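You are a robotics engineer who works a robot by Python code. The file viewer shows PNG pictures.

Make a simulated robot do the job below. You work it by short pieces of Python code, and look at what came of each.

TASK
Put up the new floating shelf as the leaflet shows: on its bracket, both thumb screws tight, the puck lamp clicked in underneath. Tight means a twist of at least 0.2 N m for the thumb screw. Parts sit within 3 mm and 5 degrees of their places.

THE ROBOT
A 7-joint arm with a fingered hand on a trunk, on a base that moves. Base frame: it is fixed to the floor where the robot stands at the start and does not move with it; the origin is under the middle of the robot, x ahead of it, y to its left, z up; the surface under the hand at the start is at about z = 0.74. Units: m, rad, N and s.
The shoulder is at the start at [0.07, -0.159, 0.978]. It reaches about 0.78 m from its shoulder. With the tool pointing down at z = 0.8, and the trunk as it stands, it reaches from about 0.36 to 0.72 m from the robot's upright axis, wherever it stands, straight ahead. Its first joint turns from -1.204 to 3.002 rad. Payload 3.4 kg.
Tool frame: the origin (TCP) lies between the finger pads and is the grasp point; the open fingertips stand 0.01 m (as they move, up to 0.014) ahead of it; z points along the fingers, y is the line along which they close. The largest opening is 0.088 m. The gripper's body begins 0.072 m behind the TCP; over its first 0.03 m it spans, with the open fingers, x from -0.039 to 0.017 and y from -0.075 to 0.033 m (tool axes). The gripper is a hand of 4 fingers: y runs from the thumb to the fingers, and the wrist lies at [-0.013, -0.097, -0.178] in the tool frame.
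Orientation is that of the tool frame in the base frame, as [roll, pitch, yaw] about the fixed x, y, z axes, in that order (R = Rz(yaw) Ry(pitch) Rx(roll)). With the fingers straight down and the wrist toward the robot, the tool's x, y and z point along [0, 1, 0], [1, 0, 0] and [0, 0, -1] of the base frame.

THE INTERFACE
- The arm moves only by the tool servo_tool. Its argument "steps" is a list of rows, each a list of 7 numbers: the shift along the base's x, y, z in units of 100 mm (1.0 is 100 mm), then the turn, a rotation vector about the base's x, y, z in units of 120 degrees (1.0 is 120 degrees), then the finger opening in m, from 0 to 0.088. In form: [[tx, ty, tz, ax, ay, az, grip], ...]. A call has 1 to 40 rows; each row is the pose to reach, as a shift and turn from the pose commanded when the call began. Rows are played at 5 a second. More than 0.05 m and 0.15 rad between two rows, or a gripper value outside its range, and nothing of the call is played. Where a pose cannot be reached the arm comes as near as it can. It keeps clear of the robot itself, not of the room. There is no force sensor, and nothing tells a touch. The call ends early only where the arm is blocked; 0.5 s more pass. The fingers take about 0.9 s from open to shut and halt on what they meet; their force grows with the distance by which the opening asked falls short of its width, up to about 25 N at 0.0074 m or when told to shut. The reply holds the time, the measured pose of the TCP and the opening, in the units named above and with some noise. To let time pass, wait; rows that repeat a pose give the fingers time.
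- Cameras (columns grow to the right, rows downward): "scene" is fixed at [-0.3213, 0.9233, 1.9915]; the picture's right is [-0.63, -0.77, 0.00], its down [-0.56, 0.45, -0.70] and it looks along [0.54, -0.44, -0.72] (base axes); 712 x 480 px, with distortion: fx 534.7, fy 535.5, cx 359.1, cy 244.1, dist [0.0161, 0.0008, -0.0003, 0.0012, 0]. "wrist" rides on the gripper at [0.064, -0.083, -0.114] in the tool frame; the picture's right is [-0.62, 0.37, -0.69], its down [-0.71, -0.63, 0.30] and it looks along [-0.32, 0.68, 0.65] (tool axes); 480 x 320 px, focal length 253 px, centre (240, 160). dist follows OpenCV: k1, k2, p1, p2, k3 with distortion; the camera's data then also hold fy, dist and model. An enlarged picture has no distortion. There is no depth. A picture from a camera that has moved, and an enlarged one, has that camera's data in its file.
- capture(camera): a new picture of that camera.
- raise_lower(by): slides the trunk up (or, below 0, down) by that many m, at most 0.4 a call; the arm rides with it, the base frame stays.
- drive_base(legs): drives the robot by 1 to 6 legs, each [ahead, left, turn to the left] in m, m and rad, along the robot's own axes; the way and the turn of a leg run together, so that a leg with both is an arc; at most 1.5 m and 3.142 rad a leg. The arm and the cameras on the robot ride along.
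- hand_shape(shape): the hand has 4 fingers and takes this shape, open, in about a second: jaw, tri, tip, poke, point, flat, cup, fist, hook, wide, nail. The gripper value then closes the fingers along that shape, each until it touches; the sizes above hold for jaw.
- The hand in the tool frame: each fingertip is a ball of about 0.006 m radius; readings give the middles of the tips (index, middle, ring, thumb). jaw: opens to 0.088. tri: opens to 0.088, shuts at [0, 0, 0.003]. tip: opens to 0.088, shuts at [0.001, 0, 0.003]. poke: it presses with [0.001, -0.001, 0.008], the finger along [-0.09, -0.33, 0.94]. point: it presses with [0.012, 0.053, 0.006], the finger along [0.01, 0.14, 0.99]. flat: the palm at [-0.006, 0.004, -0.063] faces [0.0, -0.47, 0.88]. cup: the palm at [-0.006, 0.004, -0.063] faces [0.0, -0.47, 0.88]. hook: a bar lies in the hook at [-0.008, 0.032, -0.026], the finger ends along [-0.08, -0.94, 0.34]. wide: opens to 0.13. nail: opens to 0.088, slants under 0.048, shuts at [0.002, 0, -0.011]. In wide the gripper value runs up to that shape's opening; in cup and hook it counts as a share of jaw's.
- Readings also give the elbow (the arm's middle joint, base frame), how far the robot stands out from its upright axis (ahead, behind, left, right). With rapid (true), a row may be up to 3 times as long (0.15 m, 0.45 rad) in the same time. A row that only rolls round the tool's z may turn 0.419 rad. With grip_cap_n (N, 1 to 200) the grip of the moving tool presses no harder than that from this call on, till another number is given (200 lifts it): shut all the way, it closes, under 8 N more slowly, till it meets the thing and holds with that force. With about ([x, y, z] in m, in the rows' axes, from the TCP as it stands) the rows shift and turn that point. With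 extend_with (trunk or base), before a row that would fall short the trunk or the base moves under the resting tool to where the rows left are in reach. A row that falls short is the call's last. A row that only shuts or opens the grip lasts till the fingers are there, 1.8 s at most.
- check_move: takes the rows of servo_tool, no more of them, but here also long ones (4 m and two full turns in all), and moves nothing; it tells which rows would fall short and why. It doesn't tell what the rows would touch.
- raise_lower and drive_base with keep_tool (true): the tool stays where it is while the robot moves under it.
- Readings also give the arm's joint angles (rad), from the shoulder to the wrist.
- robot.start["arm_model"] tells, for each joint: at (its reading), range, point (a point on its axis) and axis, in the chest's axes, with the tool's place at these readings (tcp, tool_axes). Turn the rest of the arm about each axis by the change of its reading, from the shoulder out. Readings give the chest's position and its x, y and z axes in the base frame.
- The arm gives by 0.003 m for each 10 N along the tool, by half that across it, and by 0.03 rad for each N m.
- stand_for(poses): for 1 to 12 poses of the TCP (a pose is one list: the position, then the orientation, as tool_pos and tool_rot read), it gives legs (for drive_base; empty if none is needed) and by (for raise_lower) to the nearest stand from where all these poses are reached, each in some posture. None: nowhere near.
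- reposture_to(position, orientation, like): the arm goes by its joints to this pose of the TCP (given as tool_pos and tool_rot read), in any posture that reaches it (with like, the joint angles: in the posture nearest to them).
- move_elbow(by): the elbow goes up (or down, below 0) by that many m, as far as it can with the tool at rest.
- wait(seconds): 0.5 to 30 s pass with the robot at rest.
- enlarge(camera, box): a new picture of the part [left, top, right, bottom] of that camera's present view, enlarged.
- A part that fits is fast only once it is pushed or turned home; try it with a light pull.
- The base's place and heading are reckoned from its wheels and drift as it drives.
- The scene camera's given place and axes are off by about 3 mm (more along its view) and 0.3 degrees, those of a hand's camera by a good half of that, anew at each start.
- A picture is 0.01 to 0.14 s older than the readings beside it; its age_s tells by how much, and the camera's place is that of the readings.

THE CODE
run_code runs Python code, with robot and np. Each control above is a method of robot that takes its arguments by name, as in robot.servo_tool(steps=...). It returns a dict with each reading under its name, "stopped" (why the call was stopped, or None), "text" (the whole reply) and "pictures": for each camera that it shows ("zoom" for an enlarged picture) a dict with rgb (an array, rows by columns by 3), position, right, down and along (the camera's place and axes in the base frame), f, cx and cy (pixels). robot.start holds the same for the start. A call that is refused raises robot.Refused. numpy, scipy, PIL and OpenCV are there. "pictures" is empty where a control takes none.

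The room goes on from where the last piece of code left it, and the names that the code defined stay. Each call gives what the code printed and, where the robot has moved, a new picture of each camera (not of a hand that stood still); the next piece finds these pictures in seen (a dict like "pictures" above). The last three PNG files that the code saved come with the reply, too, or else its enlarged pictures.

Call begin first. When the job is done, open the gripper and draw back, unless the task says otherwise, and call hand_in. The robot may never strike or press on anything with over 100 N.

Request:
begin()

```text
The code runs in /workdir/runs/start0.
time: 0.0
tool_pos: [0.5811, -0.0725, 1.041]
tool_rot: [-3.14, 0.0, 1.571]
opening: 0.0878
shape: jaw
fingertips: [[0.0051, 0.0485, 0.0017], [-0.0084, 0.05, 0.003], [-0.0229, 0.0502, 0.0001], [-0.0004, -0.05, 0.0013]]
joint angles: [2.745, 0.075, 0.344, 1.33, -0.449, -0.852, 0.422]
elbow: [0.202, -0.1675, 1.2264]
trunk travel left (down, up): [-0.6, 0.24]
robot x, y, heading: [0.0004, -0.0016, 0.001]
stands out: [0.645, 0.225, 0.227, 0.232]
chest position: [0.0004, -0.0011, 0.9773]
chest axes: [[1.0, 0.0, -0.0006], [0.0, 1.0, 0.0007], [0.0006, -0.0007, 1.0]]
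at 0 s; pictures: scene, wrist
```

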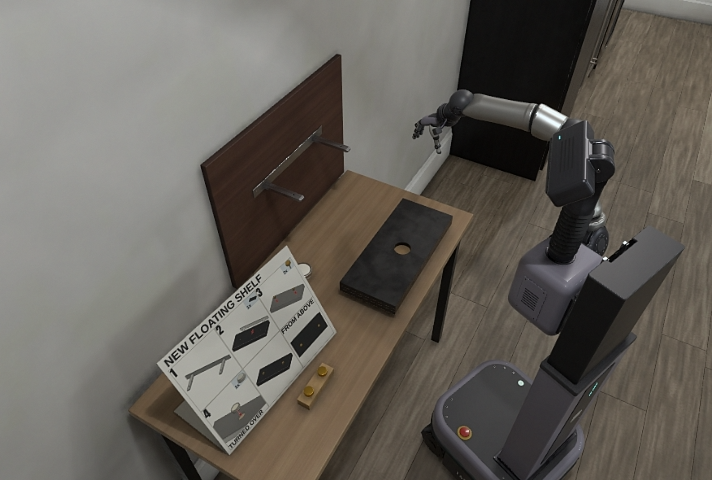

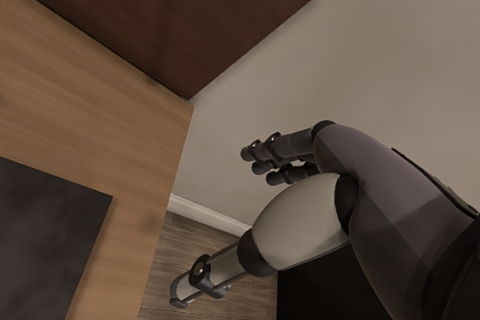

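```python
print(robot.start.keys())
print(robot.start['arm_model'])
r=robot.enlarge(camera='scene',box=[150,235,345,460])
print(r['text'])
for k,v in r['pictures']['zoom'].items():
    print(k, v.shape if k=='rgb' else v)
r=robot.enlarge(camera='scene',box=[230,100,370,220])
r=robot.enlarge(camera='scene',box=[320,185,470,325])
```

```text
dict_keys(['stopped', 'text', 'time', 'tool_pos', 'tool_rot', 'opening', 'shape', 'fingertips', 'joint angles', 'elbow', 'trunk travel left (down, up)', 'robot x, y, heading', 'stands out', 'chest position', 'chest axes', 'pictures', 'arm_model'])
{'at': [2.7447, 0.07505, 0.34383, 1.33064, -0.44872, -0.85259, 0.42237], 'range': [[-1.15192, 2.96706], [-0.40143, 2.56563], [-2.56563, 2.56563], [0.03491, 2.51327], [-2.86234, 2.86234], [-2.00713, 2.00713], [-3.00197, 3.00197]], 'point': [[0.0694, -0.0914, 0.0004], [0.0694, -0.1581, 0.0004], [0.1017, -0.1643, 0.0776], [0.2022, -0.1693, 0.248], [0.2952, -0.1447, 0.2654], [0.483, -0.0834, 0.2432], [0.5161, -0.0834, 0.1993]], 'axis': [[0.0, -1.0, 0.0007], [0.9225, -0.0003, -0.386], [0.3849, -0.0743, 0.92], [-0.2838, 0.9389, 0.1946], [0.9446, 0.3087, -0.1118], [0.3273, -0.912, 0.2474], [0.6023, -0.0004, -0.7983]], 'slides': [False, False, False, False, False, False, False], 'tcp': [0.58, -0.0709, 0.0654], 'tool_axes': [[0.0, 1.0, -0.0005], [1.0, 0.0, 0.0006], [0.0006, -0.0005, -1.0]]}
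2.15 times; it has an f, cx and cy of its own
position [-0.3213  0.9233  1.9915]
right [-0.6325 -0.7745  0.    ]
down [-0.5567  0.4547 -0.6952]
along [ 0.5385 -0.4398 -0.7188]
f 1147.5
cx 595.2
cy 19.4
age_s 0.106
rgb (481, 712, 3)
at 0 s; pictures: 002_zoom.png, 003_zoom.png, 004_zoom.png
```

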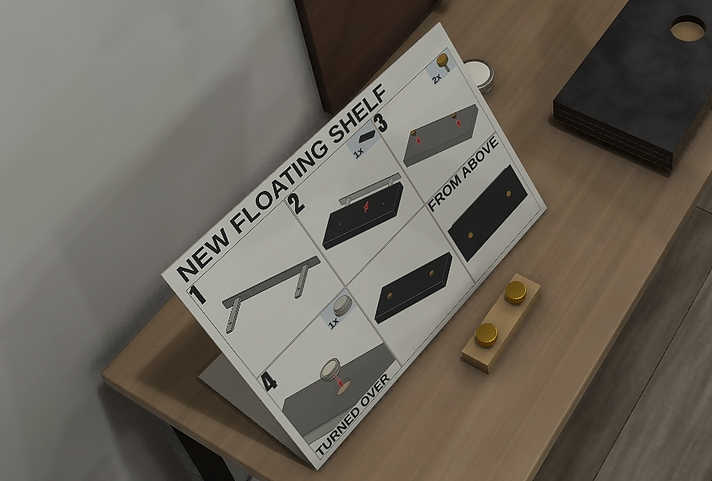

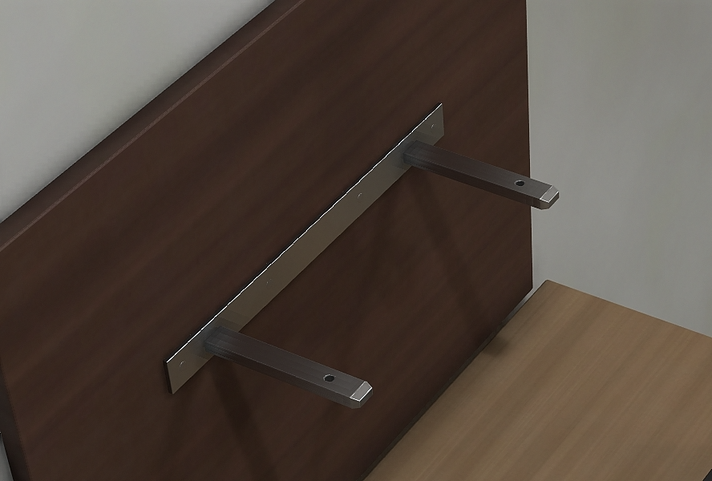

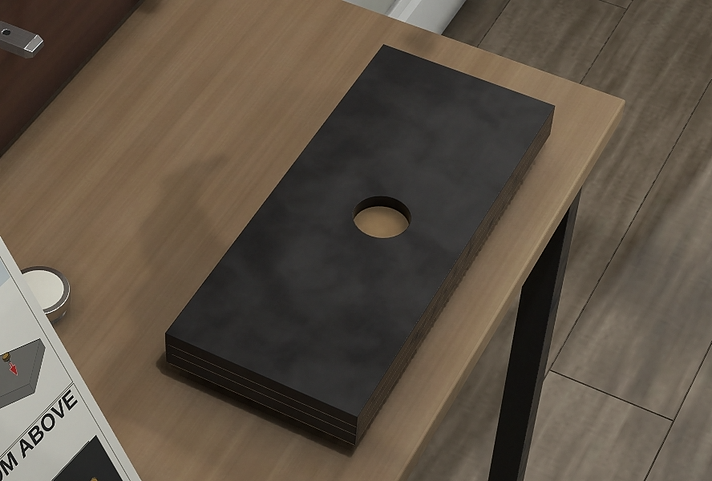

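```python
r=robot.enlarge(camera='scene',box=[215,270,295,365])
r=robot.enlarge(camera='scene',box=[255,250,335,345])
r=robot.enlarge(camera='scene',box=[190,355,285,455])
```

```text
at 0 s; pictures: 005_zoom.png, 006_zoom.png, 007_zoom.png
```

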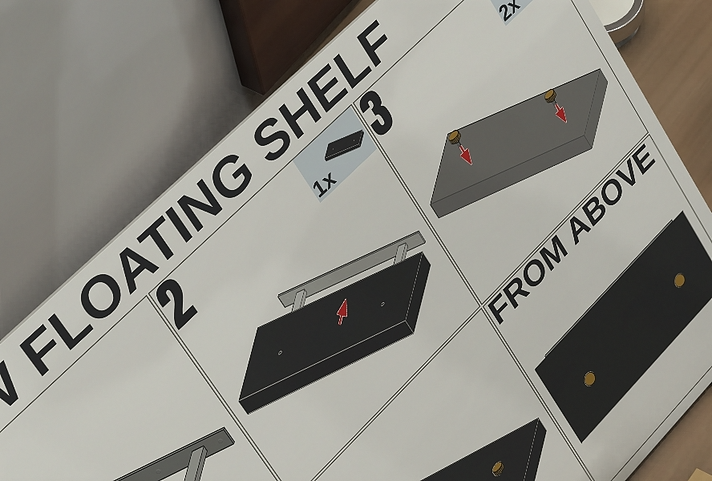

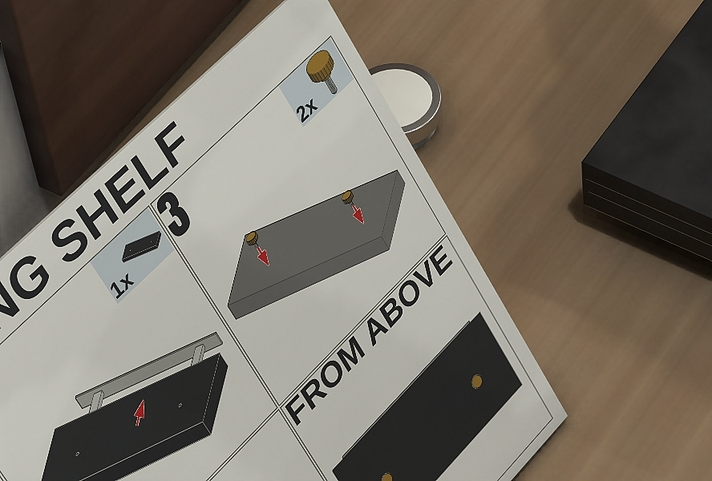

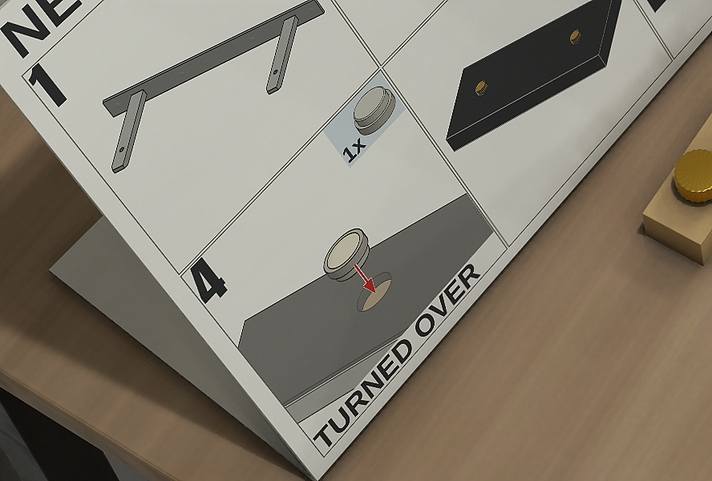

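```python
import numpy as np, cv2
from PIL import Image
from scipy.spatial.transform import Rotation as Rot
np.set_printoptions(precision=4,suppress=True,linewidth=150)
def ray(p,u,v):
    d=np.array(p['along'])+np.array(p['right'])*(u-p['cx'])/p['f']+np.array(p['down'])*(v-p['cy'])/p['f']
    return np.array(p['position'],float),d/np.linalg.norm(d)
def onplane(p,u,v,val,ax=2):
    o,d=ray(p,u,v); return o+d*(val-o[ax])/d[ax]
def proj(p,X):
    X=np.array(X,float)-np.array(p['position']); z=X@np.array(p['along'])
    return np.stack([p['cx']+p['f']*(X@np.array(p['right']))/z,p['cy']+p['f']*(X@np.array(p['down']))/z],-1)
def zoom(cam,box):
    return robot.enlarge(camera=cam,box=[int(b) for b in box])['pictures']['zoom']
Z1=zoom('scene',[335,255,425,325])
Z2=zoom('scene',[385,190,475,270])
Z3=zoom('scene',[275,350,365,420])
for z in (Z1,Z2,Z3): print({k:v for k,v in z.items() if k!='rgb'})
print({k:v for k,v in robot.start['pictures']['wrist'].items() if k!='rgb'})
```

```text
{'position': array([-0.3213,  0.9233,  1.9915]), 'right': array([-0.6325, -0.7745,  0.    ]), 'down': array([-0.5567,  0.4547, -0.6952]), 'along': array([ 0.5385, -0.4398, -0.7188]), 'f': 3679.4, 'cx': 212.2, 'cy': -74.9, 'age_s': 0.106}
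{'position': array([-0.3213,  0.9233,  1.9915]), 'right': array([-0.6325, -0.7745,  0.    ]), 'down': array([-0.5567,  0.4547, -0.6952]), 'along': array([ 0.5385, -0.4398, -0.7188]), 'f': 3219.9, 'cx': -70.5, 'cy': 325.2, 'age_s': 0.106}
{'position': array([-0.3213,  0.9233,  1.9915]), 'right': array([-0.6325, -0.7745,  0.    ]), 'down': array([-0.5567,  0.4547, -0.6952]), 'along': array([ 0.5385, -0.4398, -0.7188]), 'f': 3687.9, 'cx': 625.8, 'cy': -729.0, 'age_s': 0.106}
{'position': array([ 0.4982, -0.0085,  1.1573]), 'right': array([ 0.369 , -0.6203,  0.6921]), 'down': array([-0.6301, -0.7144, -0.3043]), 'along': array([ 0.6832, -0.3239, -0.6544]), 'f': 252.7, 'cx': 240.0, 'cy': 160.0, 'age_s': 0.131}
at 0 s; pictures: 008_zoom.png, 009_zoom.png, 010_zoom.png
```

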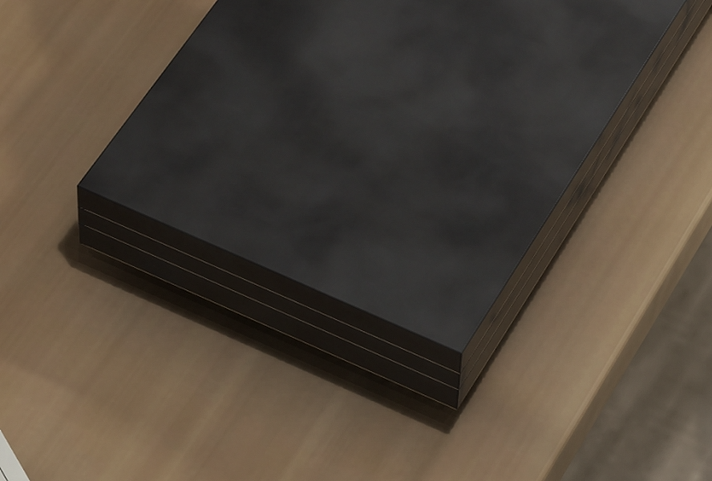

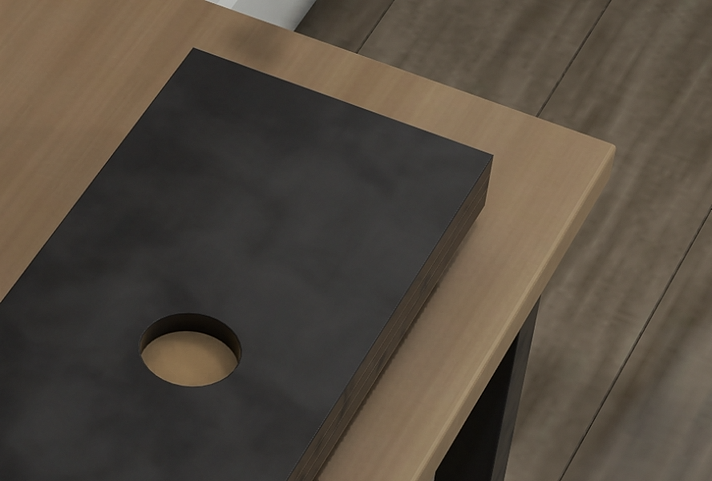

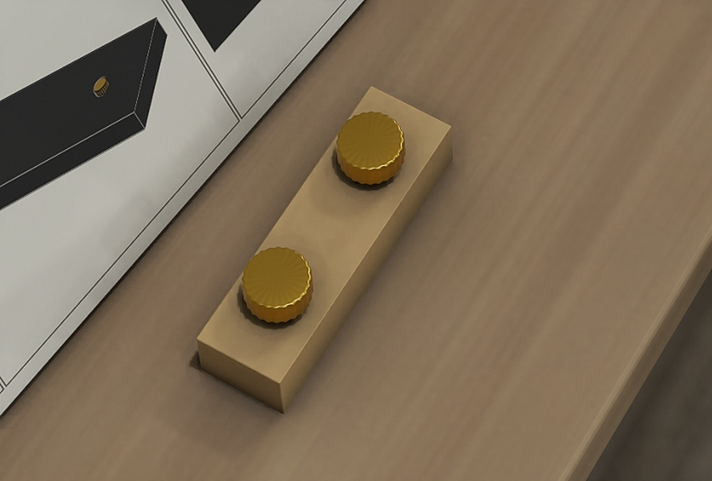

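```python
for zt in (0.78,0.79,0.80,0.81):
    A=onplane(Z1,78,185,zt);B=onplane(Z1,461,352,zt);C=onplane(Z2,493,155,zt);D=onplane(Z2,193,47,zt);H=onplane(Z2,190.5,349.5,zt)
    print(zt,A,B,C,D,H,np.linalg.norm(A-B),np.linalg.norm(B-C),np.linalg.norm(C-D),np.linalg.norm(D-A))
    # thickness
    o,d=ray(Z1,458,408); t=np.linalg.lstsq(d[:2,None],(B-o)[:2],rcond=None)[0]; print('  bottom',o+d*t)
print('table corner',onplane(Z2,615,146,0.74), onplane(Z3,585,480,0.74))
print('block',[onplane(Z3,*p,0.74) for p in [(284,412),(200,367),(452,158)]])
print('screws',[onplane(Z3,*p,0.78) for p in [(370,141),(277,277)]])
ZB=zoom('scene',[230,100,370,220])
ZT=zoom('scene',[285,250,325,290])
print('panel foot',onplane(ZB,533,292,0.74),onplane(ZB,547,281,0.74),onplane(ZB,365,480,0.74))
```

```text
0.78 [0.5026 0.3247 0.78  ] [0.332  0.2574 0.78  ] [ 0.4909 -0.1413  0.78  ] [ 0.6623 -0.0744  0.78  ] [0.4869 0.0881 0.78  ] 0.18336679066045172 0.4292215232475923 0.1840878676116767 0.42982345809048145
  bottom [0.3316 0.257  0.7417]
0.79 [0.4958 0.3296 0.79  ] [0.3267 0.2629 0.79  ] [ 0.4842 -0.1326  0.79  ] [ 0.6542 -0.0661  0.79  ] [0.4803 0.095  0.79  ] 0.1818532389422474 0.4256786299479837 0.18256836395825812 0.42627559628205836
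  bottom [0.3262 0.2625 0.752 ]
0.8 [0.489  0.3346 0.8   ] [0.3213 0.2684 0.8   ] [ 0.4775 -0.1238  0.8   ] [ 0.6461 -0.0579  0.8   ] [0.4736 0.1019 0.8   ] 0.18033968722404312 0.4221357366483749 0.18104886030483938 0.422727734473635
  bottom [0.3208 0.268  0.7623]
0.81 [0.4822 0.3395 0.81  ] [0.3159 0.2739 0.81  ] [ 0.4708 -0.115   0.81  ] [ 0.638  -0.0497  0.81  ] [0.4669 0.1088 0.81  ] 0.17882613550583878 0.4185928433487662 0.17952935665142067 0.4191798726652115
  bottom [0.3154 0.2735 0.7727]
table corner [ 0.4788 -0.236   0.74  ] [0.1586 0.5503 0.74  ]
block [array([0.2481, 0.6186, 0.74  ]), array([0.282 , 0.6322, 0.74  ]), array([0.2923, 0.5081, 0.74  ])]
screws [array([0.2977, 0.5407, 0.78  ]), array([0.2741, 0.5999, 0.78  ])]
panel foot [ 0.9378 -0.0324  0.74  ] [ 0.9424 -0.0527  0.74  ] [0.8277 0.2349 0.74  ]
at 0 s; pictures: 011_zoom.png, 012_zoom.png
```

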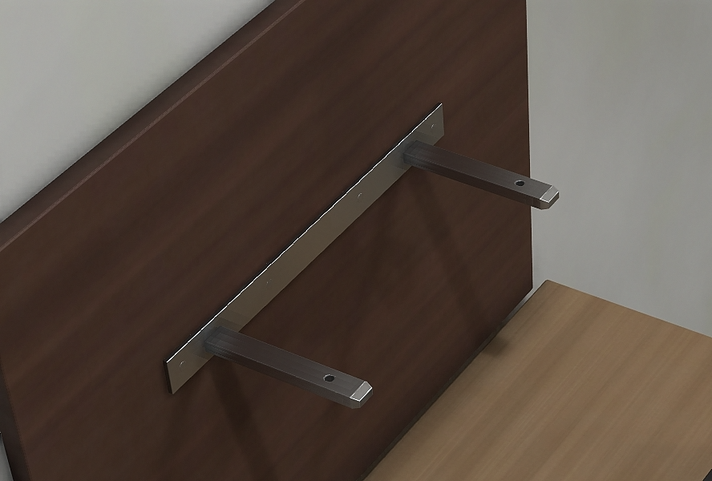

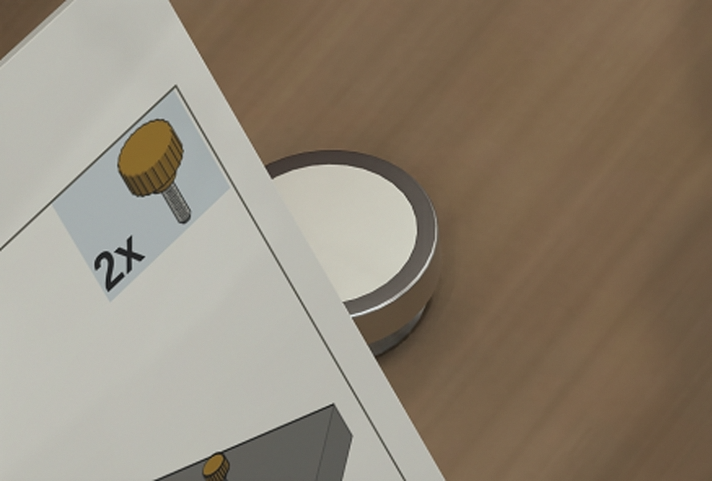

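```python
A=onplane(Z1,78,185,.8);B=onplane(Z1,461,352,.8);C=onplane(Z2,493,155,.8);D=onplane(Z2,193,47,.8)
print('shelf ang',np.degrees(np.arctan2(*( (B-C)[[0,1]]*[-1,1]))),np.degrees(np.arctan2(*( (A-D)[[0,1]]*[-1,1]))))
p1=onplane(Z2,615,146,0.74);p2=onplane(Z3,585,480,0.74);print('table ang',np.degrees(np.arctan2(*((p2-p1)[[0,1]]*[-1,1]))))
p1=onplane(ZB,533,292,0.74);p2=onplane(ZB,365,480,0.74);print('panel ang',np.degrees(np.arctan2(*((p2-p1)[[0,1]]*[-1,1]))))
th=np.radians(22.0)
U=np.array([np.cos(th),np.sin(th),0]);V=np.array([-np.sin(th),np.cos(th),0]);W=np.array([0,0,1.])
M=np.stack([U,V,W],1)
def onpl(p,u,v,n,val):
    o,d=ray(p,u,v); return o+d*(val-o@n)/(d@n)
print(p1@M,p2@M)
for uu in (0.85,0.86,0.87):
    print(uu,[onpl(ZB,*q,U,uu)@M for q in [(441,103),(443,134),(167,362),(174,393)]])
for zz in (1.0,1.02,1.04,1.06):
    print(zz,[onplane(ZB,*q,zz)@M for q in [(520,183),(329.5,378),(412,147),(213,331),(555,193),(367,390)]])
print('lamp',onplane(ZT,330,234,0.765)@M,onplane(ZT,438,230,0.765)@M)
print('shelf',A@M,B@M,C@M,D@M)
print('screws',[onplane(Z3,*p,0.78)@M for p in [(370,141),(277,277)]])
S0=robot.start['pictures']['scene']
print('leaflet',[onplane(S0,*p,0.74)@M for p in [(336,333),(229,454),(174,410)]])
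Image.fromarray(S0['rgb']).resize((1424,960),Image.LANCZOS).save('s.png')
```

```text
shelf ang 21.716658186346493 21.81237695000616
table ang 22.163306395452835
panel ang 22.38256597281118
[ 0.8574 -0.3813  0.74  ] [ 0.8554 -0.0923  0.74  ]
0.85 [array([ 0.85  , -0.2348,  1.0332]), array([ 0.85 , -0.235,  1.004]), array([0.85  , 0.1243, 1.0331]), array([0.85 , 0.123, 1.004])]
0.86 [array([ 0.86  , -0.2499,  1.0212]), array([ 0.86  , -0.2501,  0.9917]), array([0.86  , 0.1136, 1.0211]), array([0.86  , 0.1124, 0.9917])]
0.87 [array([ 0.87  , -0.265 ,  1.0093]), array([ 0.87  , -0.2652,  0.9794]), array([0.87  , 0.103 , 1.0092]), array([0.87  , 0.1018, 0.9794])]
1.0 [array([ 0.7658, -0.2121,  1.    ]), array([0.7668, 0.0538, 1.    ]), array([ 0.8655, -0.2127,  1.    ]), array([0.8693, 0.0509, 1.    ]), array([ 0.7354, -0.2139,  1.    ]), array([0.7366, 0.0519, 1.    ])]
1.02 [array([ 0.7513, -0.1882,  1.02  ]), array([0.7523, 0.0724, 1.02  ]), array([ 0.849 , -0.1887,  1.02  ]), array([0.8528, 0.0696, 1.02  ]), array([ 0.7215, -0.1899,  1.02  ]), array([0.7227, 0.0705, 1.02  ])]
1.04 [array([ 0.7368, -0.1642,  1.04  ]), array([0.7378, 0.091 , 1.04  ]), array([ 0.8325, -0.1647,  1.04  ]), array([0.8362, 0.0882, 1.04  ]), array([ 0.7076, -0.1658,  1.04  ]), array([0.7088, 0.0892, 1.04  ])]
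1.06 [array([ 0.7223, -0.1402,  1.06  ]), array([0.7233, 0.1096, 1.06  ]), array([ 0.816 , -0.1408,  1.06  ]), array([0.8196, 0.1069, 1.06  ]), array([ 0.6938, -0.1418,  1.06  ]), array([0.6949, 0.1078, 1.06  ])]
lamp [0.7176 0.1134 0.765 ] [0.6944 0.0991 0.765 ]
shelf [0.5787 0.127  0.8   ] [0.3984 0.1285 0.8   ] [ 0.3963 -0.2936  0.8   ] [ 0.5774 -0.2957  0.8   ]
screws [array([0.4785, 0.3898, 0.78  ]), array([0.4789, 0.4535, 0.78  ])]
leaflet [array([0.5203, 0.2506, 0.74  ]), array([0.568 , 0.6672, 0.74  ]), array([0.7587, 0.6451, 0.74  ])]
at 0 s; pictures: s.png
```

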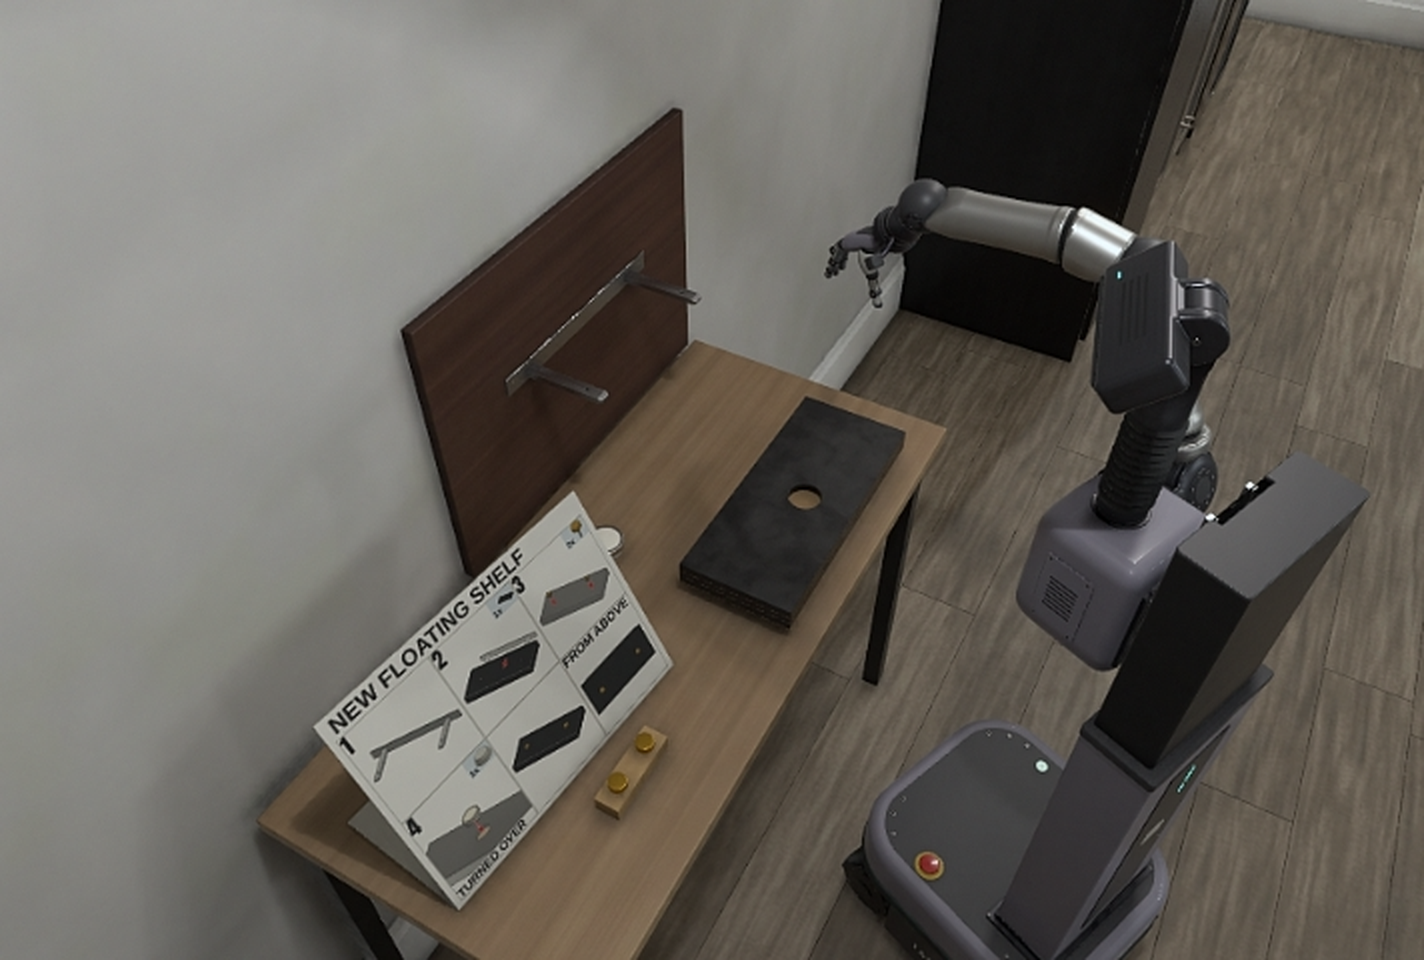

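```python
from scipy.optimize import least_squares
AM=robot.start['arm_model']
q0=np.array(AM['at']);RNG=np.array(AM['range']);PT=np.array(AM['point']);AX=np.array(AM['axis']);AX/=np.linalg.norm(AX,axis=1)[:,None]
TA=Rot.from_matrix(np.array(AM['tool_axes']).T).as_matrix()
def rotv(v): return Rot.from_rotvec(v).as_matrix()
def fk(q,full=False):
    R=np.eye(3);t=np.zeros(3);pts=[]
    for i in range(7):
        pts.append(R@PT[i]+t)
        Ri=rotv(AX[i]*(q[i]-q0[i])); ti=PT[i]-Ri@PT[i]
        t=R@ti+t;R=R@Ri
    if full: return R@np.array(AM['tcp'])+t,R@TA,np.array(pts)
    return R@np.array(AM['tcp'])+t,R@TA
def ik(p,R,qs,reg=0.003):
    def f(q):
        a,b=fk(q); return np.r_[a-p,0.3*Rot.from_matrix(b@R.T).as_rotvec(),reg*(q-qs)]
    s=least_squares(f,np.clip(qs,RNG[:,0]+.031,RNG[:,1]-.031),bounds=(RNG[:,0]+.03,RNG[:,1]-.03),max_nfev=60)
    return s.x,np.linalg.norm(s.fun[:6])
def eul(R): return Rot.from_matrix(R).as_euler('xyz')
def Rm(e): return Rot.from_euler('xyz',e).as_matrix()
class St: pass
st=St(); st.r=robot.start; st.P=np.array(robot.start['tool_pos']); st.R=Rm(robot.start['tool_rot']); st.g=0.088
def meas(r=None):
    r=r or st.r; return np.array(r['tool_pos']),Rm(r['tool_rot'])
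def sync(r):
    st.r=r; st.P,st.R=meas(r)
def show(r=None):
    r=r or st.r; p,R=meas(r)
    print('t',r['time'],'uvz',p@M,'cmd-err mm',((p-st.P)@M*1000).round(1),'deg',np.degrees(Rot.from_matrix(R@st.R.T).as_rotvec()@M).round(2),'open',r['opening'],'q',np.array(r['joint angles']).round(2),'stop',r['stopped'])
def mkrows(way,step=0.03,astep=0.12):
    # way: list of (P,R,g[,n])
    out=[];P,R,g=st.P,st.R,st.g
    for w in way:
        P2=P if w[0] is None else np.array(w[0],float);R2=R if w[1] is None else w[1];g2=g if w[2] is None else w[2]
        rv=Rot.from_matrix(R2@R.T).as_rotvec()
        n=max(1,int(np.ceil(np.linalg.norm(P2-P)/step-1e-6)),int(np.ceil(np.linalg.norm(rv)/astep-1e-6)))
        if len(w)>3:n=max(n,w[3])
        for i in range(1,n+1):
            s=i/n; out.append((P+(P2-P)*s,rotv(rv*s)@R,g+(g2-g)*s))
        P,R,g=P2,R2,g2
    return out
def enc(poses):
    return [[*((P-st.P)*10).tolist(),*(Rot.from_matrix(R@st.R.T).as_rotvec()/np.radians(120)).tolist(),float(g)] for P,R,g in poses]
def play(poses,verbose=True,**kw):
    while poses:
        n=0
        while n<min(40,len(poses)) and Rot.from_matrix(poses[n][1]@st.R.T).magnitude()<3.0: n+=1
        ch,poses=poses[:n],poses[n:]
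        r=robot.servo_tool(steps=enc(ch),**kw); st.r=r
        if r['stopped']:
            print('STOPPED',r['text']); sync(r); st.g=ch[-1][2]; return False
        st.P,st.R,st.g=ch[-1]
    if verbose: show()
    return True
def go(P=None,R=None,g=None,step=0.03,astep=0.12,n=1,**kw):
    return play(mkrows([(P,R,g,n)],step,astep),**kw)
def T(u,v,z): return M@np.array([u,v,z],float)
def axes(z,y):
    z=np.array(z,float);z/=np.linalg.norm(z);y=np.array(y,float);y=y-z*(y@z);y/=np.linalg.norm(y);return np.stack([np.cross(y,z),y,z],1)
print(robot.start['text'])
print(fk(q0,True))
# flip test in chest frame aligned with table: tool z=+x ; y from down to up
rng=np.random.default_rng(0)
for (x,y,z) in [(0.6,-0.15,-0.1),(0.6,0.0,0.0),(0.55,-0.15,0.0)]:
  for name,yy in (('fingers below',[0,0,-1]),('fingers left',[0,1,0]),('fingers right',[0,-1,0]),('fingers above',[0,0,1])):
    R=axes([1,0,0],yy);sol=[]
    for k in range(8):
        q,e=ik(np.array([x,y,z]),R,rng.uniform(RNG[:,0],RNG[:,1])*0.6,reg=0.001)
        if e<0.002: sol.append(q)
    print((x,y,z),name,len(sol))
    for q in sol[:3]: print('    ',q.round(2),fk(q,True)[2][3].round(2))
```

```text
time: 0.0
tool_pos: [0.5811, -0.0725, 1.041]
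tool_rot: [-3.14, 0.0, 1.571]
opening: 0.0878
shape: jaw
fingertips: [[0.0051, 0.0485, 0.0017], [-0.0084, 0.05, 0.003], [-0.0229, 0.0502, 0.0001], [-0.0004, -0.05, 0.0013]]
joint angles: [2.745, 0.075, 0.344, 1.33, -0.449, -0.852, 0.422]
elbow: [0.202, -0.1675, 1.2264]
trunk travel left (down, up): [-0.6, 0.24]
robot x, y, heading: [0.0004, -0.0016, 0.001]
stands out: [0.645, 0.225, 0.227, 0.232]
chest position: [0.0004, -0.0011, 0.9773]
chest axes: [[1.0, 0.0, -0.0006], [0.0, 1.0, 0.0007], [0.0006, -0.0007, 1.0]]
(array([ 0.58  , -0.0709,  0.0654]), array([[ 0.    ,  1.    ,  0.0006],
       [ 1.    ,  0.    , -0.0005],
       [-0.0005,  0.0006, -1.    ]]), array([[ 0.0694, -0.0914,  0.0004],
       [ 0.0694, -0.1581,  0.0004],
       [ 0.1017, -0.1643,  0.0776],
       [ 0.2022, -0.1693,  0.248 ],
       [ 0.2952, -0.1447,  0.2654],
       [ 0.483 , -0.0834,  0.2432],
       [ 0.5161, -0.0834,  0.1993]]))
(0.6, -0.15, -0.1) fingers below 7
     [ 1.9   0.94  1.18  2.02 -2.38 -1.02 -1.75] [ 0.25 -0.37  0.05]
     [ 2.22  0.8   0.78  2.02 -2.34 -0.85 -1.54] [ 0.25 -0.35  0.11]
     [1.32 0.96 1.85 2.02 0.66 1.23 1.12] [ 0.25 -0.37 -0.04]
(0.6, -0.15, -0.1) fingers left 7
     [ 0.81  1.17  2.18  1.92 -0.46  0.02 -2.97] [ 0.18 -0.41 -0.08]
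     [ 1.8   1.18  1.01  1.92  1.76 -0.36  1.36] [ 0.2  -0.41  0.01]
     [ 2.    1.11  0.76  1.92  1.79 -0.46  1.41] [ 0.21 -0.4   0.04]
(0.6, -0.15, -0.1) fingers right 4
     [ 2.28 -0.37  0.09  1.87  1.06  1.24  1.35] [ 0.29 -0.05  0.15]
     [ 2.28 -0.37  0.09  1.87  1.06  1.24  1.35] [ 0.29 -0.05  0.15]
     [1.76 0.56 0.97 1.87 0.19 1.86 0.55] [ 0.32 -0.29  0.03]
(0.6, -0.15, -0.1) fingers above 4
     [ 1.47  0.85  1.04  1.78 -1.04  1.54 -0.79] [ 0.27 -0.35 -0.03]
     [ 1.12  0.92  1.49  1.78 -1.22  1.34 -0.89] [ 0.24 -0.36 -0.08]
     [ 1.75  0.67  0.63  1.78 -0.81  1.75 -0.63] [ 0.3  -0.32  0.02]
(0.6, 0.0, 0.0) fingers below 7
     [2.49 0.22 0.8  1.78 1.36 0.83 1.65] [ 0.25 -0.2   0.21]
     [2.57 0.14 0.7  1.78 1.43 0.72 1.67] [ 0.24 -0.18  0.22]
     [2.61 0.09 0.65 1.78 1.48 0.66 1.68] [ 0.23 -0.17  0.23]
(0.6, 0.0, 0.0) fingers left 5
     [ 2.09  0.76  1.01  2.    2.83 -0.54  0.65] [ 0.27 -0.33  0.1 ]
     [ 2.64 -0.09  0.15  2.   -0.57  1.02 -1.24] [ 0.23 -0.13  0.23]
     [ 2.32  0.6   0.71  2.    2.66 -0.63  1.05] [ 0.26 -0.3   0.15]
(0.6, 0.0, 0.0) fingers right 5
     [ 2.45 -0.37  0.52  1.62 -1.84 -1.42 -2.31] [ 0.25 -0.04  0.18]
     [ 2.44 -0.36  0.52  1.62  1.29  1.43  0.83] [ 0.25 -0.05  0.18]
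     [2.08 0.03 0.96 1.62 0.75 1.86 0.56] [ 0.32 -0.14  0.12]
(0.6, 0.0, 0.0) fingers above 5
     [ 1.68  0.49  1.13  1.83 -0.69  1.62 -1.11] [ 0.33 -0.27  0.02]
     [ 2.23 -0.08  0.41  1.83  0.08  1.86 -0.39] [ 0.31 -0.12  0.15]
     [ 2.32 -0.37  0.21  1.83  0.39  1.79 -0.09] [ 0.28 -0.05  0.16]
(0.55, -0.15, 0.0) fingers below 4
     [1.35 0.97 2.17 2.17 0.87 1.54 1.02] [ 0.25 -0.37 -0.02]
     [1.58 1.03 1.9  2.17 0.94 1.43 1.11] [ 0.24 -0.38  0.01]
     [1.94 1.05 1.5  2.17 1.02 1.29 1.21] [ 0.22 -0.39  0.06]
(0.55, -0.15, 0.0) fingers left 6
     [-0.94  1.77 -2.21  2.18  2.65 -0.14  0.59] [ 0.14 -0.43  0.03]
     [0.96 1.37 2.27 2.18 0.83 0.19 2.26] [ 0.14 -0.43 -0.03]
     [ 2.54 -0.37 -0.55  2.18 -0.75  1.64 -0.79] [ 0.24 -0.07  0.21]
(0.55, -0.15, 0.0) fingers right 4
     [ 0.92  0.62  2.22  2.16 -0.51  1.89 -0.48] [ 0.27 -0.3  -0.13]
     [1.99 0.69 1.09 2.16 0.31 1.98 0.38] [ 0.29 -0.32  0.08]
     [ 1.16  0.73  1.96  2.16 -0.31  1.98 -0.28] [ 0.28 -0.32 -0.08]
(0.55, -0.15, 0.0) fingers above 5
     [ 2.36 -0.25 -0.14  2.17  0.24  1.98  0.28] [ 0.28 -0.09  0.17]
     [ 2.37  0.25  0.11  2.17 -0.24  1.98 -0.24] [ 0.28 -0.22  0.18]
     [-1.12  2.2  -2.44  2.17 -0.82  1.6  -0.88] [ 0.24 -0.37  0.06]
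at 0 s; pictures: none, as the robot has not moved
```

```python
w=robot.start['pictures']['wrist'];p0,R0=meas(robot.start)
CP=R0.T@(w['position']-p0);CR=R0.T@np.stack([w['right'],w['down'],w['along']],1)
print(CP,CR)
def chest(r=None):
    r=r or st.r; return np.array(r['chest position']),np.array(r['chest axes']).T
def lookpose(cpos,tgt,Rref=None,px=(150,140)):
    Rref=st.R if Rref is None else Rref
    d=CR@np.array([(px[0]-240)/253,(px[1]-160)/253,1]);d/=np.linalg.norm(d)
    a=Rref@d;b=np.array(tgt)-np.array(cpos);b/=np.linalg.norm(b)
    c=np.cross(a,b);R=rotv(c/np.linalg.norm(c)*np.arctan2(np.linalg.norm(c),a@b))@Rref
    return np.array(cpos)-R@CP,R
def chk(way,step=0.05,astep=0.15):
    rows=enc(mkrows(way,step,astep))
    r=robot.check_move(steps=rows[:40]); print(r['text']); return r
Rdown=axes([0,0,-1],U)
P,R=lookpose(T(0.50,-0.05,1.22),T(0.8,-0.055,1.015),rotv([0,0,0.6])@Rdown,px=(180,120))
print(P@M,M.T@R,(P+R@[-0.013,-0.097,-0.178])@M)
chk([(P,R,None)])
```

```text
[ 0.064  -0.0831 -0.1162] [[-0.6204 -0.7143 -0.324 ]
 [ 0.3678 -0.6298  0.6842]
 [-0.6927  0.3053  0.6533]]
[ 0.6234 -0.1091  1.1441] [[-0.2649  0.9311  0.2507]
 [ 0.9161  0.3242 -0.2359]
 [-0.3009  0.1672 -0.9389]] [ 0.4919 -0.1105  1.2989]
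would fall short: row 6 (row 6: the arm is stretched; short by 0.029 m and 0.105 rad; the last pose is in reach with the trunk moved by 0.15 m; with extend_with the robot looks for a place from which the rows are in reach)
fingertips at the last pose, as now bent (base frame): [[0.652, 0.169, 1.15], [0.662, 0.159, 1.154], [0.669, 0.148, 1.161], [0.582, 0.101, 1.136]]
at 0 s; pictures: scene, wrist
```

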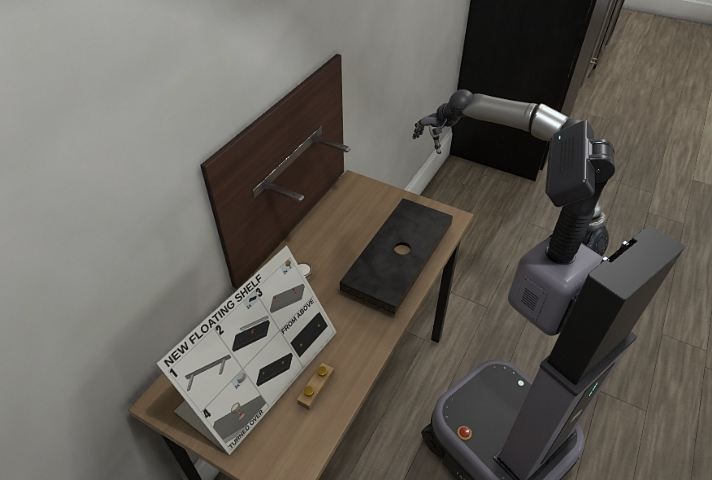

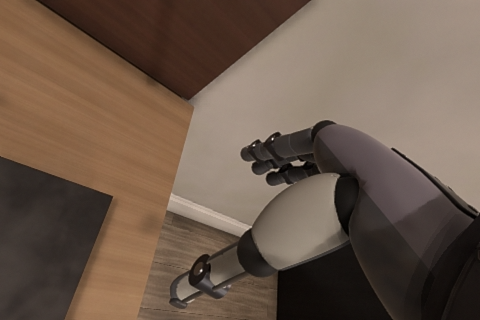

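```python
def trunk(by,keep=False):
    r=robot.raise_lower(by=by,keep_tool=keep) if keep else robot.raise_lower(by=by)
    sync(r); show(); return r
trunk(0.15)
go(P,R)
def snap(cam='wrist'):
    r=robot.capture(camera=cam); return r['pictures'][cam]
def save(p,name,s=1):
    im=Image.fromarray(p['rgb'] if isinstance(p,dict) else p)
    if s!=1: im=im.resize((int(im.width*s),int(im.height*s)),Image.BICUBIC)
    im.save(name)
Wa=zoom('wrist',[40,0,340,260])
```

```text
t 2.2 uvz [ 0.5122 -0.2849  1.1913] cmd-err mm [0. 0. 0.] deg [0. 0. 0.] open 0.0878 q [ 2.74  0.08  0.34  1.33 -0.45 -0.85  0.42] stop None
t 5.1 uvz [ 0.623  -0.1072  1.1428] cmd-err mm [-0.4  1.9 -1.3] deg [-0.33 -0.17 -0.11] open 0.0878 q [ 2.48 -0.21  0.6   1.09 -0.57 -0.56  0.05] stop None
at 5 s; pictures: scene, wrist, 017_zoom.png
```

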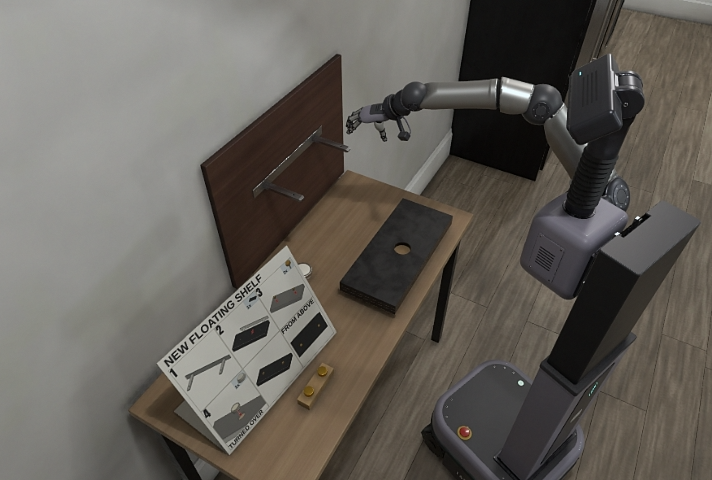

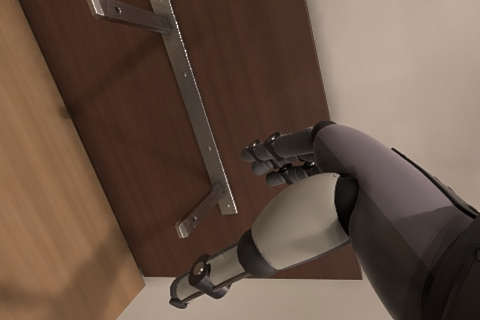

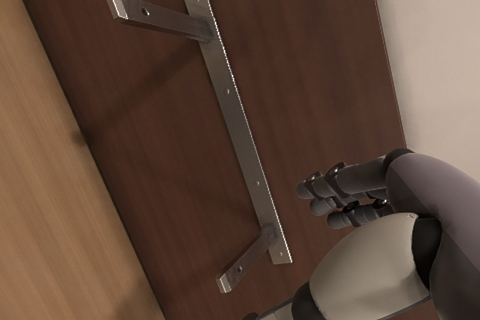

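```python
Wa1=zoom('wrist',[80,0,200,60]);Wa2=zoom('wrist',[160,170,260,245])
ZL=zoom('scene',[245,165,315,210]);ZR=zoom('scene',[298,118,358,160])
def side(ps,name,s=1.5):
    ims=[cv2.resize(p['rgb'] if isinstance(p,dict) else p,None,fx=s,fy=s,interpolation=cv2.INTER_CUBIC) for p in ps]
    h=max(i.shape[0] for i in ims)
    Image.fromarray(np.hstack([np.pad(i,((0,h-i.shape[0]),(0,0),(0,0))) for i in ims])).save(name)
side([Wa1,Wa2],'a.png',2)
save(ZL,'b.png',1);save(ZR,'c.png',1)
```

```text
at 5 s; pictures: a.png, b.png, c.png
```

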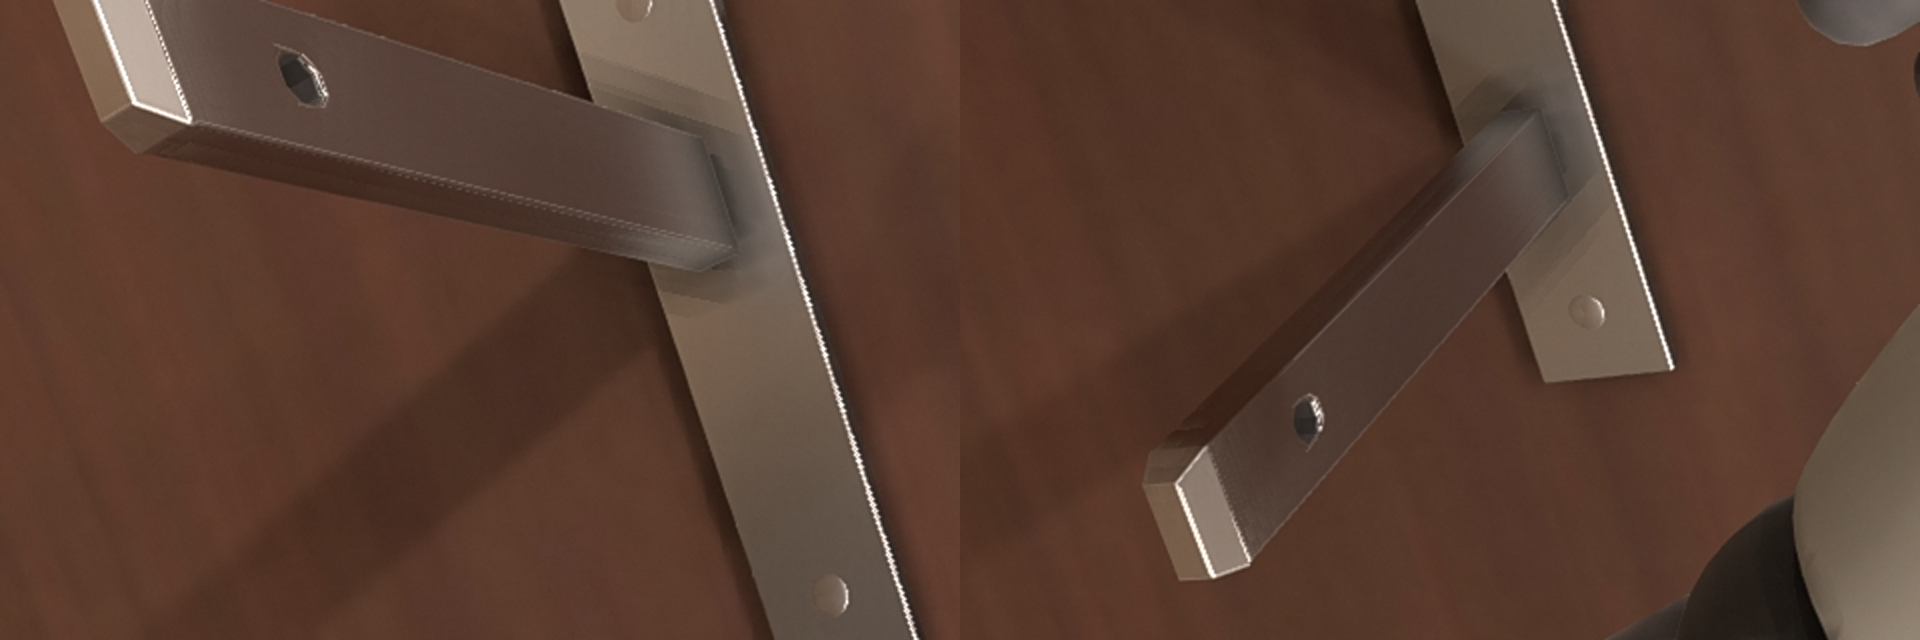

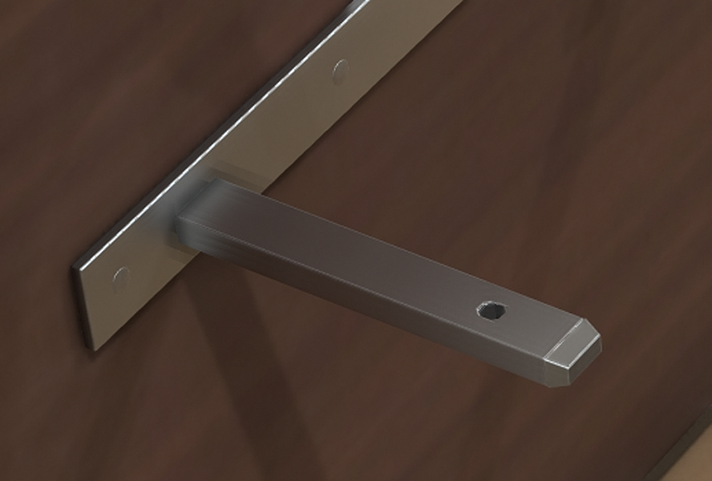

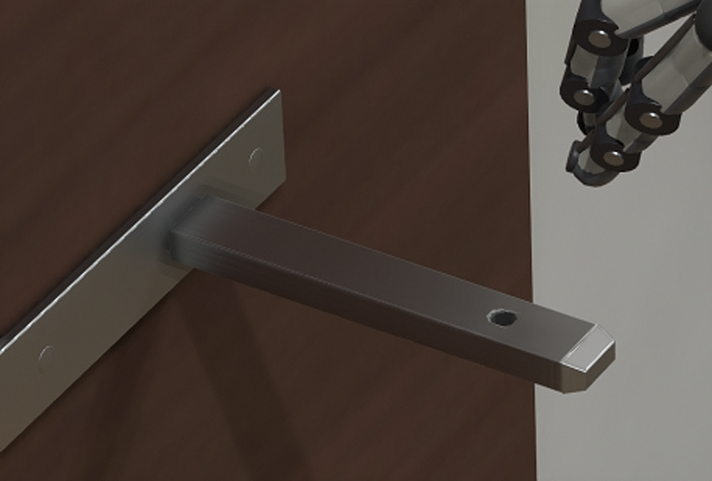

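```python
def tri(obs):
    A=np.zeros((3,3));b=np.zeros(3);rs=[ray(*o) for o in obs]
    for o,d in rs:
        Q=np.eye(3)-np.outer(d,d);A+=Q;b+=Q@o
    X=np.linalg.solve(A,b);e=[np.linalg.norm(np.cross(X-o,d))*1000 for o,d in rs]
    return X,np.round(e,1)
def a1(x,y):return (Wa1,(x+.5)/2-.5,(y+.5)/2-.5)
def a2(x,y):return (Wa2,(x-960+.5)/2-.5,(y+.5)/2-.5)
for n,o in dict(holeL=[a1(303,77),(ZL,490,310)],holeR=[a2(1309,419),(ZR,501,317)],
   tipL_tr=[a1(134,104),(ZL,601,336)],tipL_br=[a1(103,122),(ZL,601,352)],shL_tr=[a1(192,123),(ZL,583,318)],
   tipR_tl=[a2(1177,485),(ZR,585,371)],tipR_tr=[a2(1214,577),(ZR,615,342)],tipR_bl=[a2(1145,486),(ZR,585,388)],
   shR_tl=[a2(1207,447),(ZR,560,360)],shR_tr=[a2(1250,564),(ZR,597,324)],
   plR_t=[a2(1673,369),(ZR,280,90)],plR_b=[a2(1546,382),(ZR,286,178)],rivR=[a2(1587,312),(ZR,256,158)],rivL2=[a1(831,596),(ZL,340,72)]).items():
    X,e=tri(o);print(n,X@M,e)
```

```text
holeL [0.7502 0.0747 1.0201] [2.2 2.2]
holeR [ 0.7483 -0.1828  1.0211] [2.9 2.9]
tipL_tr [0.7198 0.0667 1.0181] [1.7 1.7]
tipL_br [0.7201 0.0669 1.0122] [1.8 1.8]
shL_tr [0.7265 0.0649 1.02  ] [2. 2.]
tipR_tl [ 0.7174 -0.1742  1.0202] [2.7 2.7]
tipR_tr [ 0.7167 -0.189   1.0207] [2.5 2.5]
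tipR_bl [ 0.7171 -0.1737  1.0151] [2.8 2.8]
shR_tl [ 0.7239 -0.1724  1.0223] [3. 3.]
shR_tr [ 0.7239 -0.1919  1.0217] [2.8 2.8]
plR_t [ 0.8497 -0.2347  1.029 ] [3.3 3.3]
plR_b [ 0.8486 -0.234   1.0009] [3.4 3.4]
rivR [ 0.8488 -0.2197  1.0154] [3.8 3.8]
rivL2 [0.8494 0.0044 1.015 ] [2.7 2.7]
at 5 s; pictures: none, as the robot has not moved
```

```python
go(T(0.48,-0.2,1.12),Rdown)
def base(r=None):
    r=r or st.r; x,y,h=r['robot x, y, heading']; return (np.array([x,y,0])@M)[:2],h-th
def drive_to(u,v,dh=0.0,keep=False):
    x,y,h=st.r['robot x, y, heading']; d=T(u,v,0)[:2]-[x,y]
    a=np.cos(h)*d[0]+np.sin(h)*d[1]; l=-np.sin(h)*d[0]+np.cos(h)*d[1]
    legs=[]
    if np.hypot(a,l)>0.004: legs.append([float(a),float(l),0.0])
    if abs(th+dh-h)>0.01: legs.append([0.0,0.0,float(th+dh-h)])
    r=robot.drive_base(legs=legs,keep_tool=True) if keep else robot.drive_base(legs=legs)
    sync(r);show();print('base',base());return r
r=drive_to(-0.22,0.03)
print(r['text'])
```

```text
t 6.8 uvz [ 0.478  -0.1975  1.1219] cmd-err mm [-2.   2.5  1.9] deg [ 0.06 -0.38  0.18] open 0.0878 q [ 2.81  0.16  0.48  1.73 -0.48 -0.56  0.27] stop None
t 9.8 uvz [0.2915 0.0302 1.1215] cmd-err mm [0. 0. 0.] deg [0. 0. 0.] open 0.0878 q [ 2.81  0.16  0.48  1.73 -0.48 -0.56  0.27] stop None
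base (array([-0.2233,  0.0349]), np.float64(0.003027564561247531))
time: 9.8
tool_pos: [0.259, 0.1372, 1.1215]
tool_rot: [3.138, 0.0, 2.343]
opening: 0.0878
shape: jaw
fingertips: [[0.0051, 0.0485, 0.0017], [-0.0084, 0.05, 0.003], [-0.0229, 0.0502, 0.0001], [-0.0004, -0.05, 0.0013]]
joint angles: [2.806, 0.155, 0.483, 1.726, -0.482, -0.559, 0.267]
elbow: [0.0232, -0.1546, 1.3853]
trunk travel left (down, up): [-0.75, 0.09]
robot x, y, heading: [-0.2201, -0.0513, 0.387]
stands out: [0.584, 0.239, 0.261, 0.253]
chest position: [-0.2216, -0.055, 1.1271]
chest axes: [[0.9266, 0.376, -0.0003], [-0.376, 0.9266, 0.0009], [0.0006, -0.0007, 1.0]]
at 10 s; pictures: scene, wrist
```

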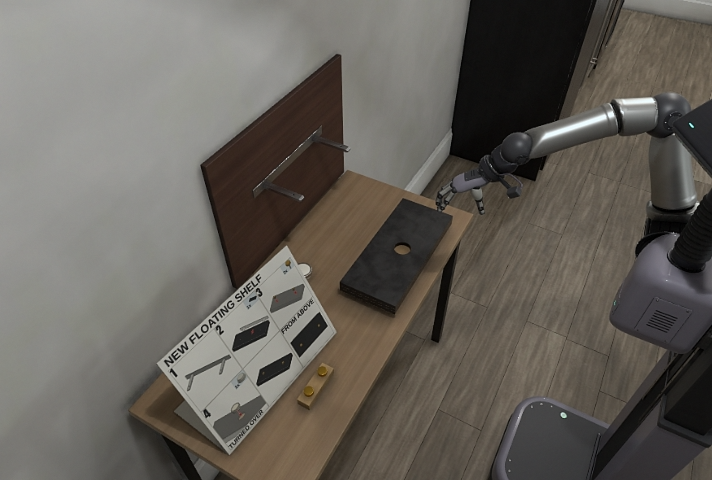

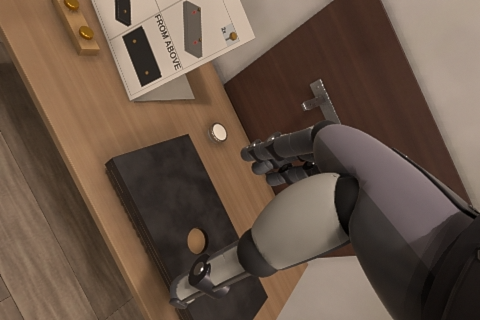

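```python
Wl=zoom('wrist',[190,110,250,155])
trunk(-0.2)
P,R=lookpose(T(0.11,-0.04,0.79),T(0.40,-0.083,0.765),st.R,px=(150,130))
print(P@M,M.T@R,(P+R@[-0.013,-0.097,-0.178])@M,(P+R@[0,0.06,0.01])@M)
r=robot.check_move(steps=enc(mkrows([(P,R,None)],0.05,0.15)));print(r['text'])
save(Wl,'a.png',1.5)
```

```text
t 12.7 uvz [0.2931 0.0308 0.9237] cmd-err mm [0. 0. 0.] deg [0. 0. 0.] open 0.0878 q [ 2.81  0.16  0.48  1.73 -0.48 -0.56  0.27] stop None
[ 0.2446 -0.1197  0.7948] [[ 0.098   0.6808  0.7259]
 [ 0.9511  0.1506 -0.2697]
 [-0.293   0.7168 -0.6327]] [ 0.0481 -0.0987  0.8417] [ 0.2927 -0.1134  0.8315]
would fall short: row 6, 7 (row 6: joint 4, 5 at its end (1 is at the shoulder); short by 0.01 m and 0.052 rad; the last pose is in reach with the trunk moved by 0.05 m; with extend_with the robot looks for a place from which the rows are in reach)
fingertips at the last pose, as now bent (base frame): [[0.3, 0.004, 0.825], [0.305, -0.008, 0.829], [0.306, -0.021, 0.835], [0.244, -0.04, 0.756]]
at 13 s; pictures: scene, wrist, a.png
```

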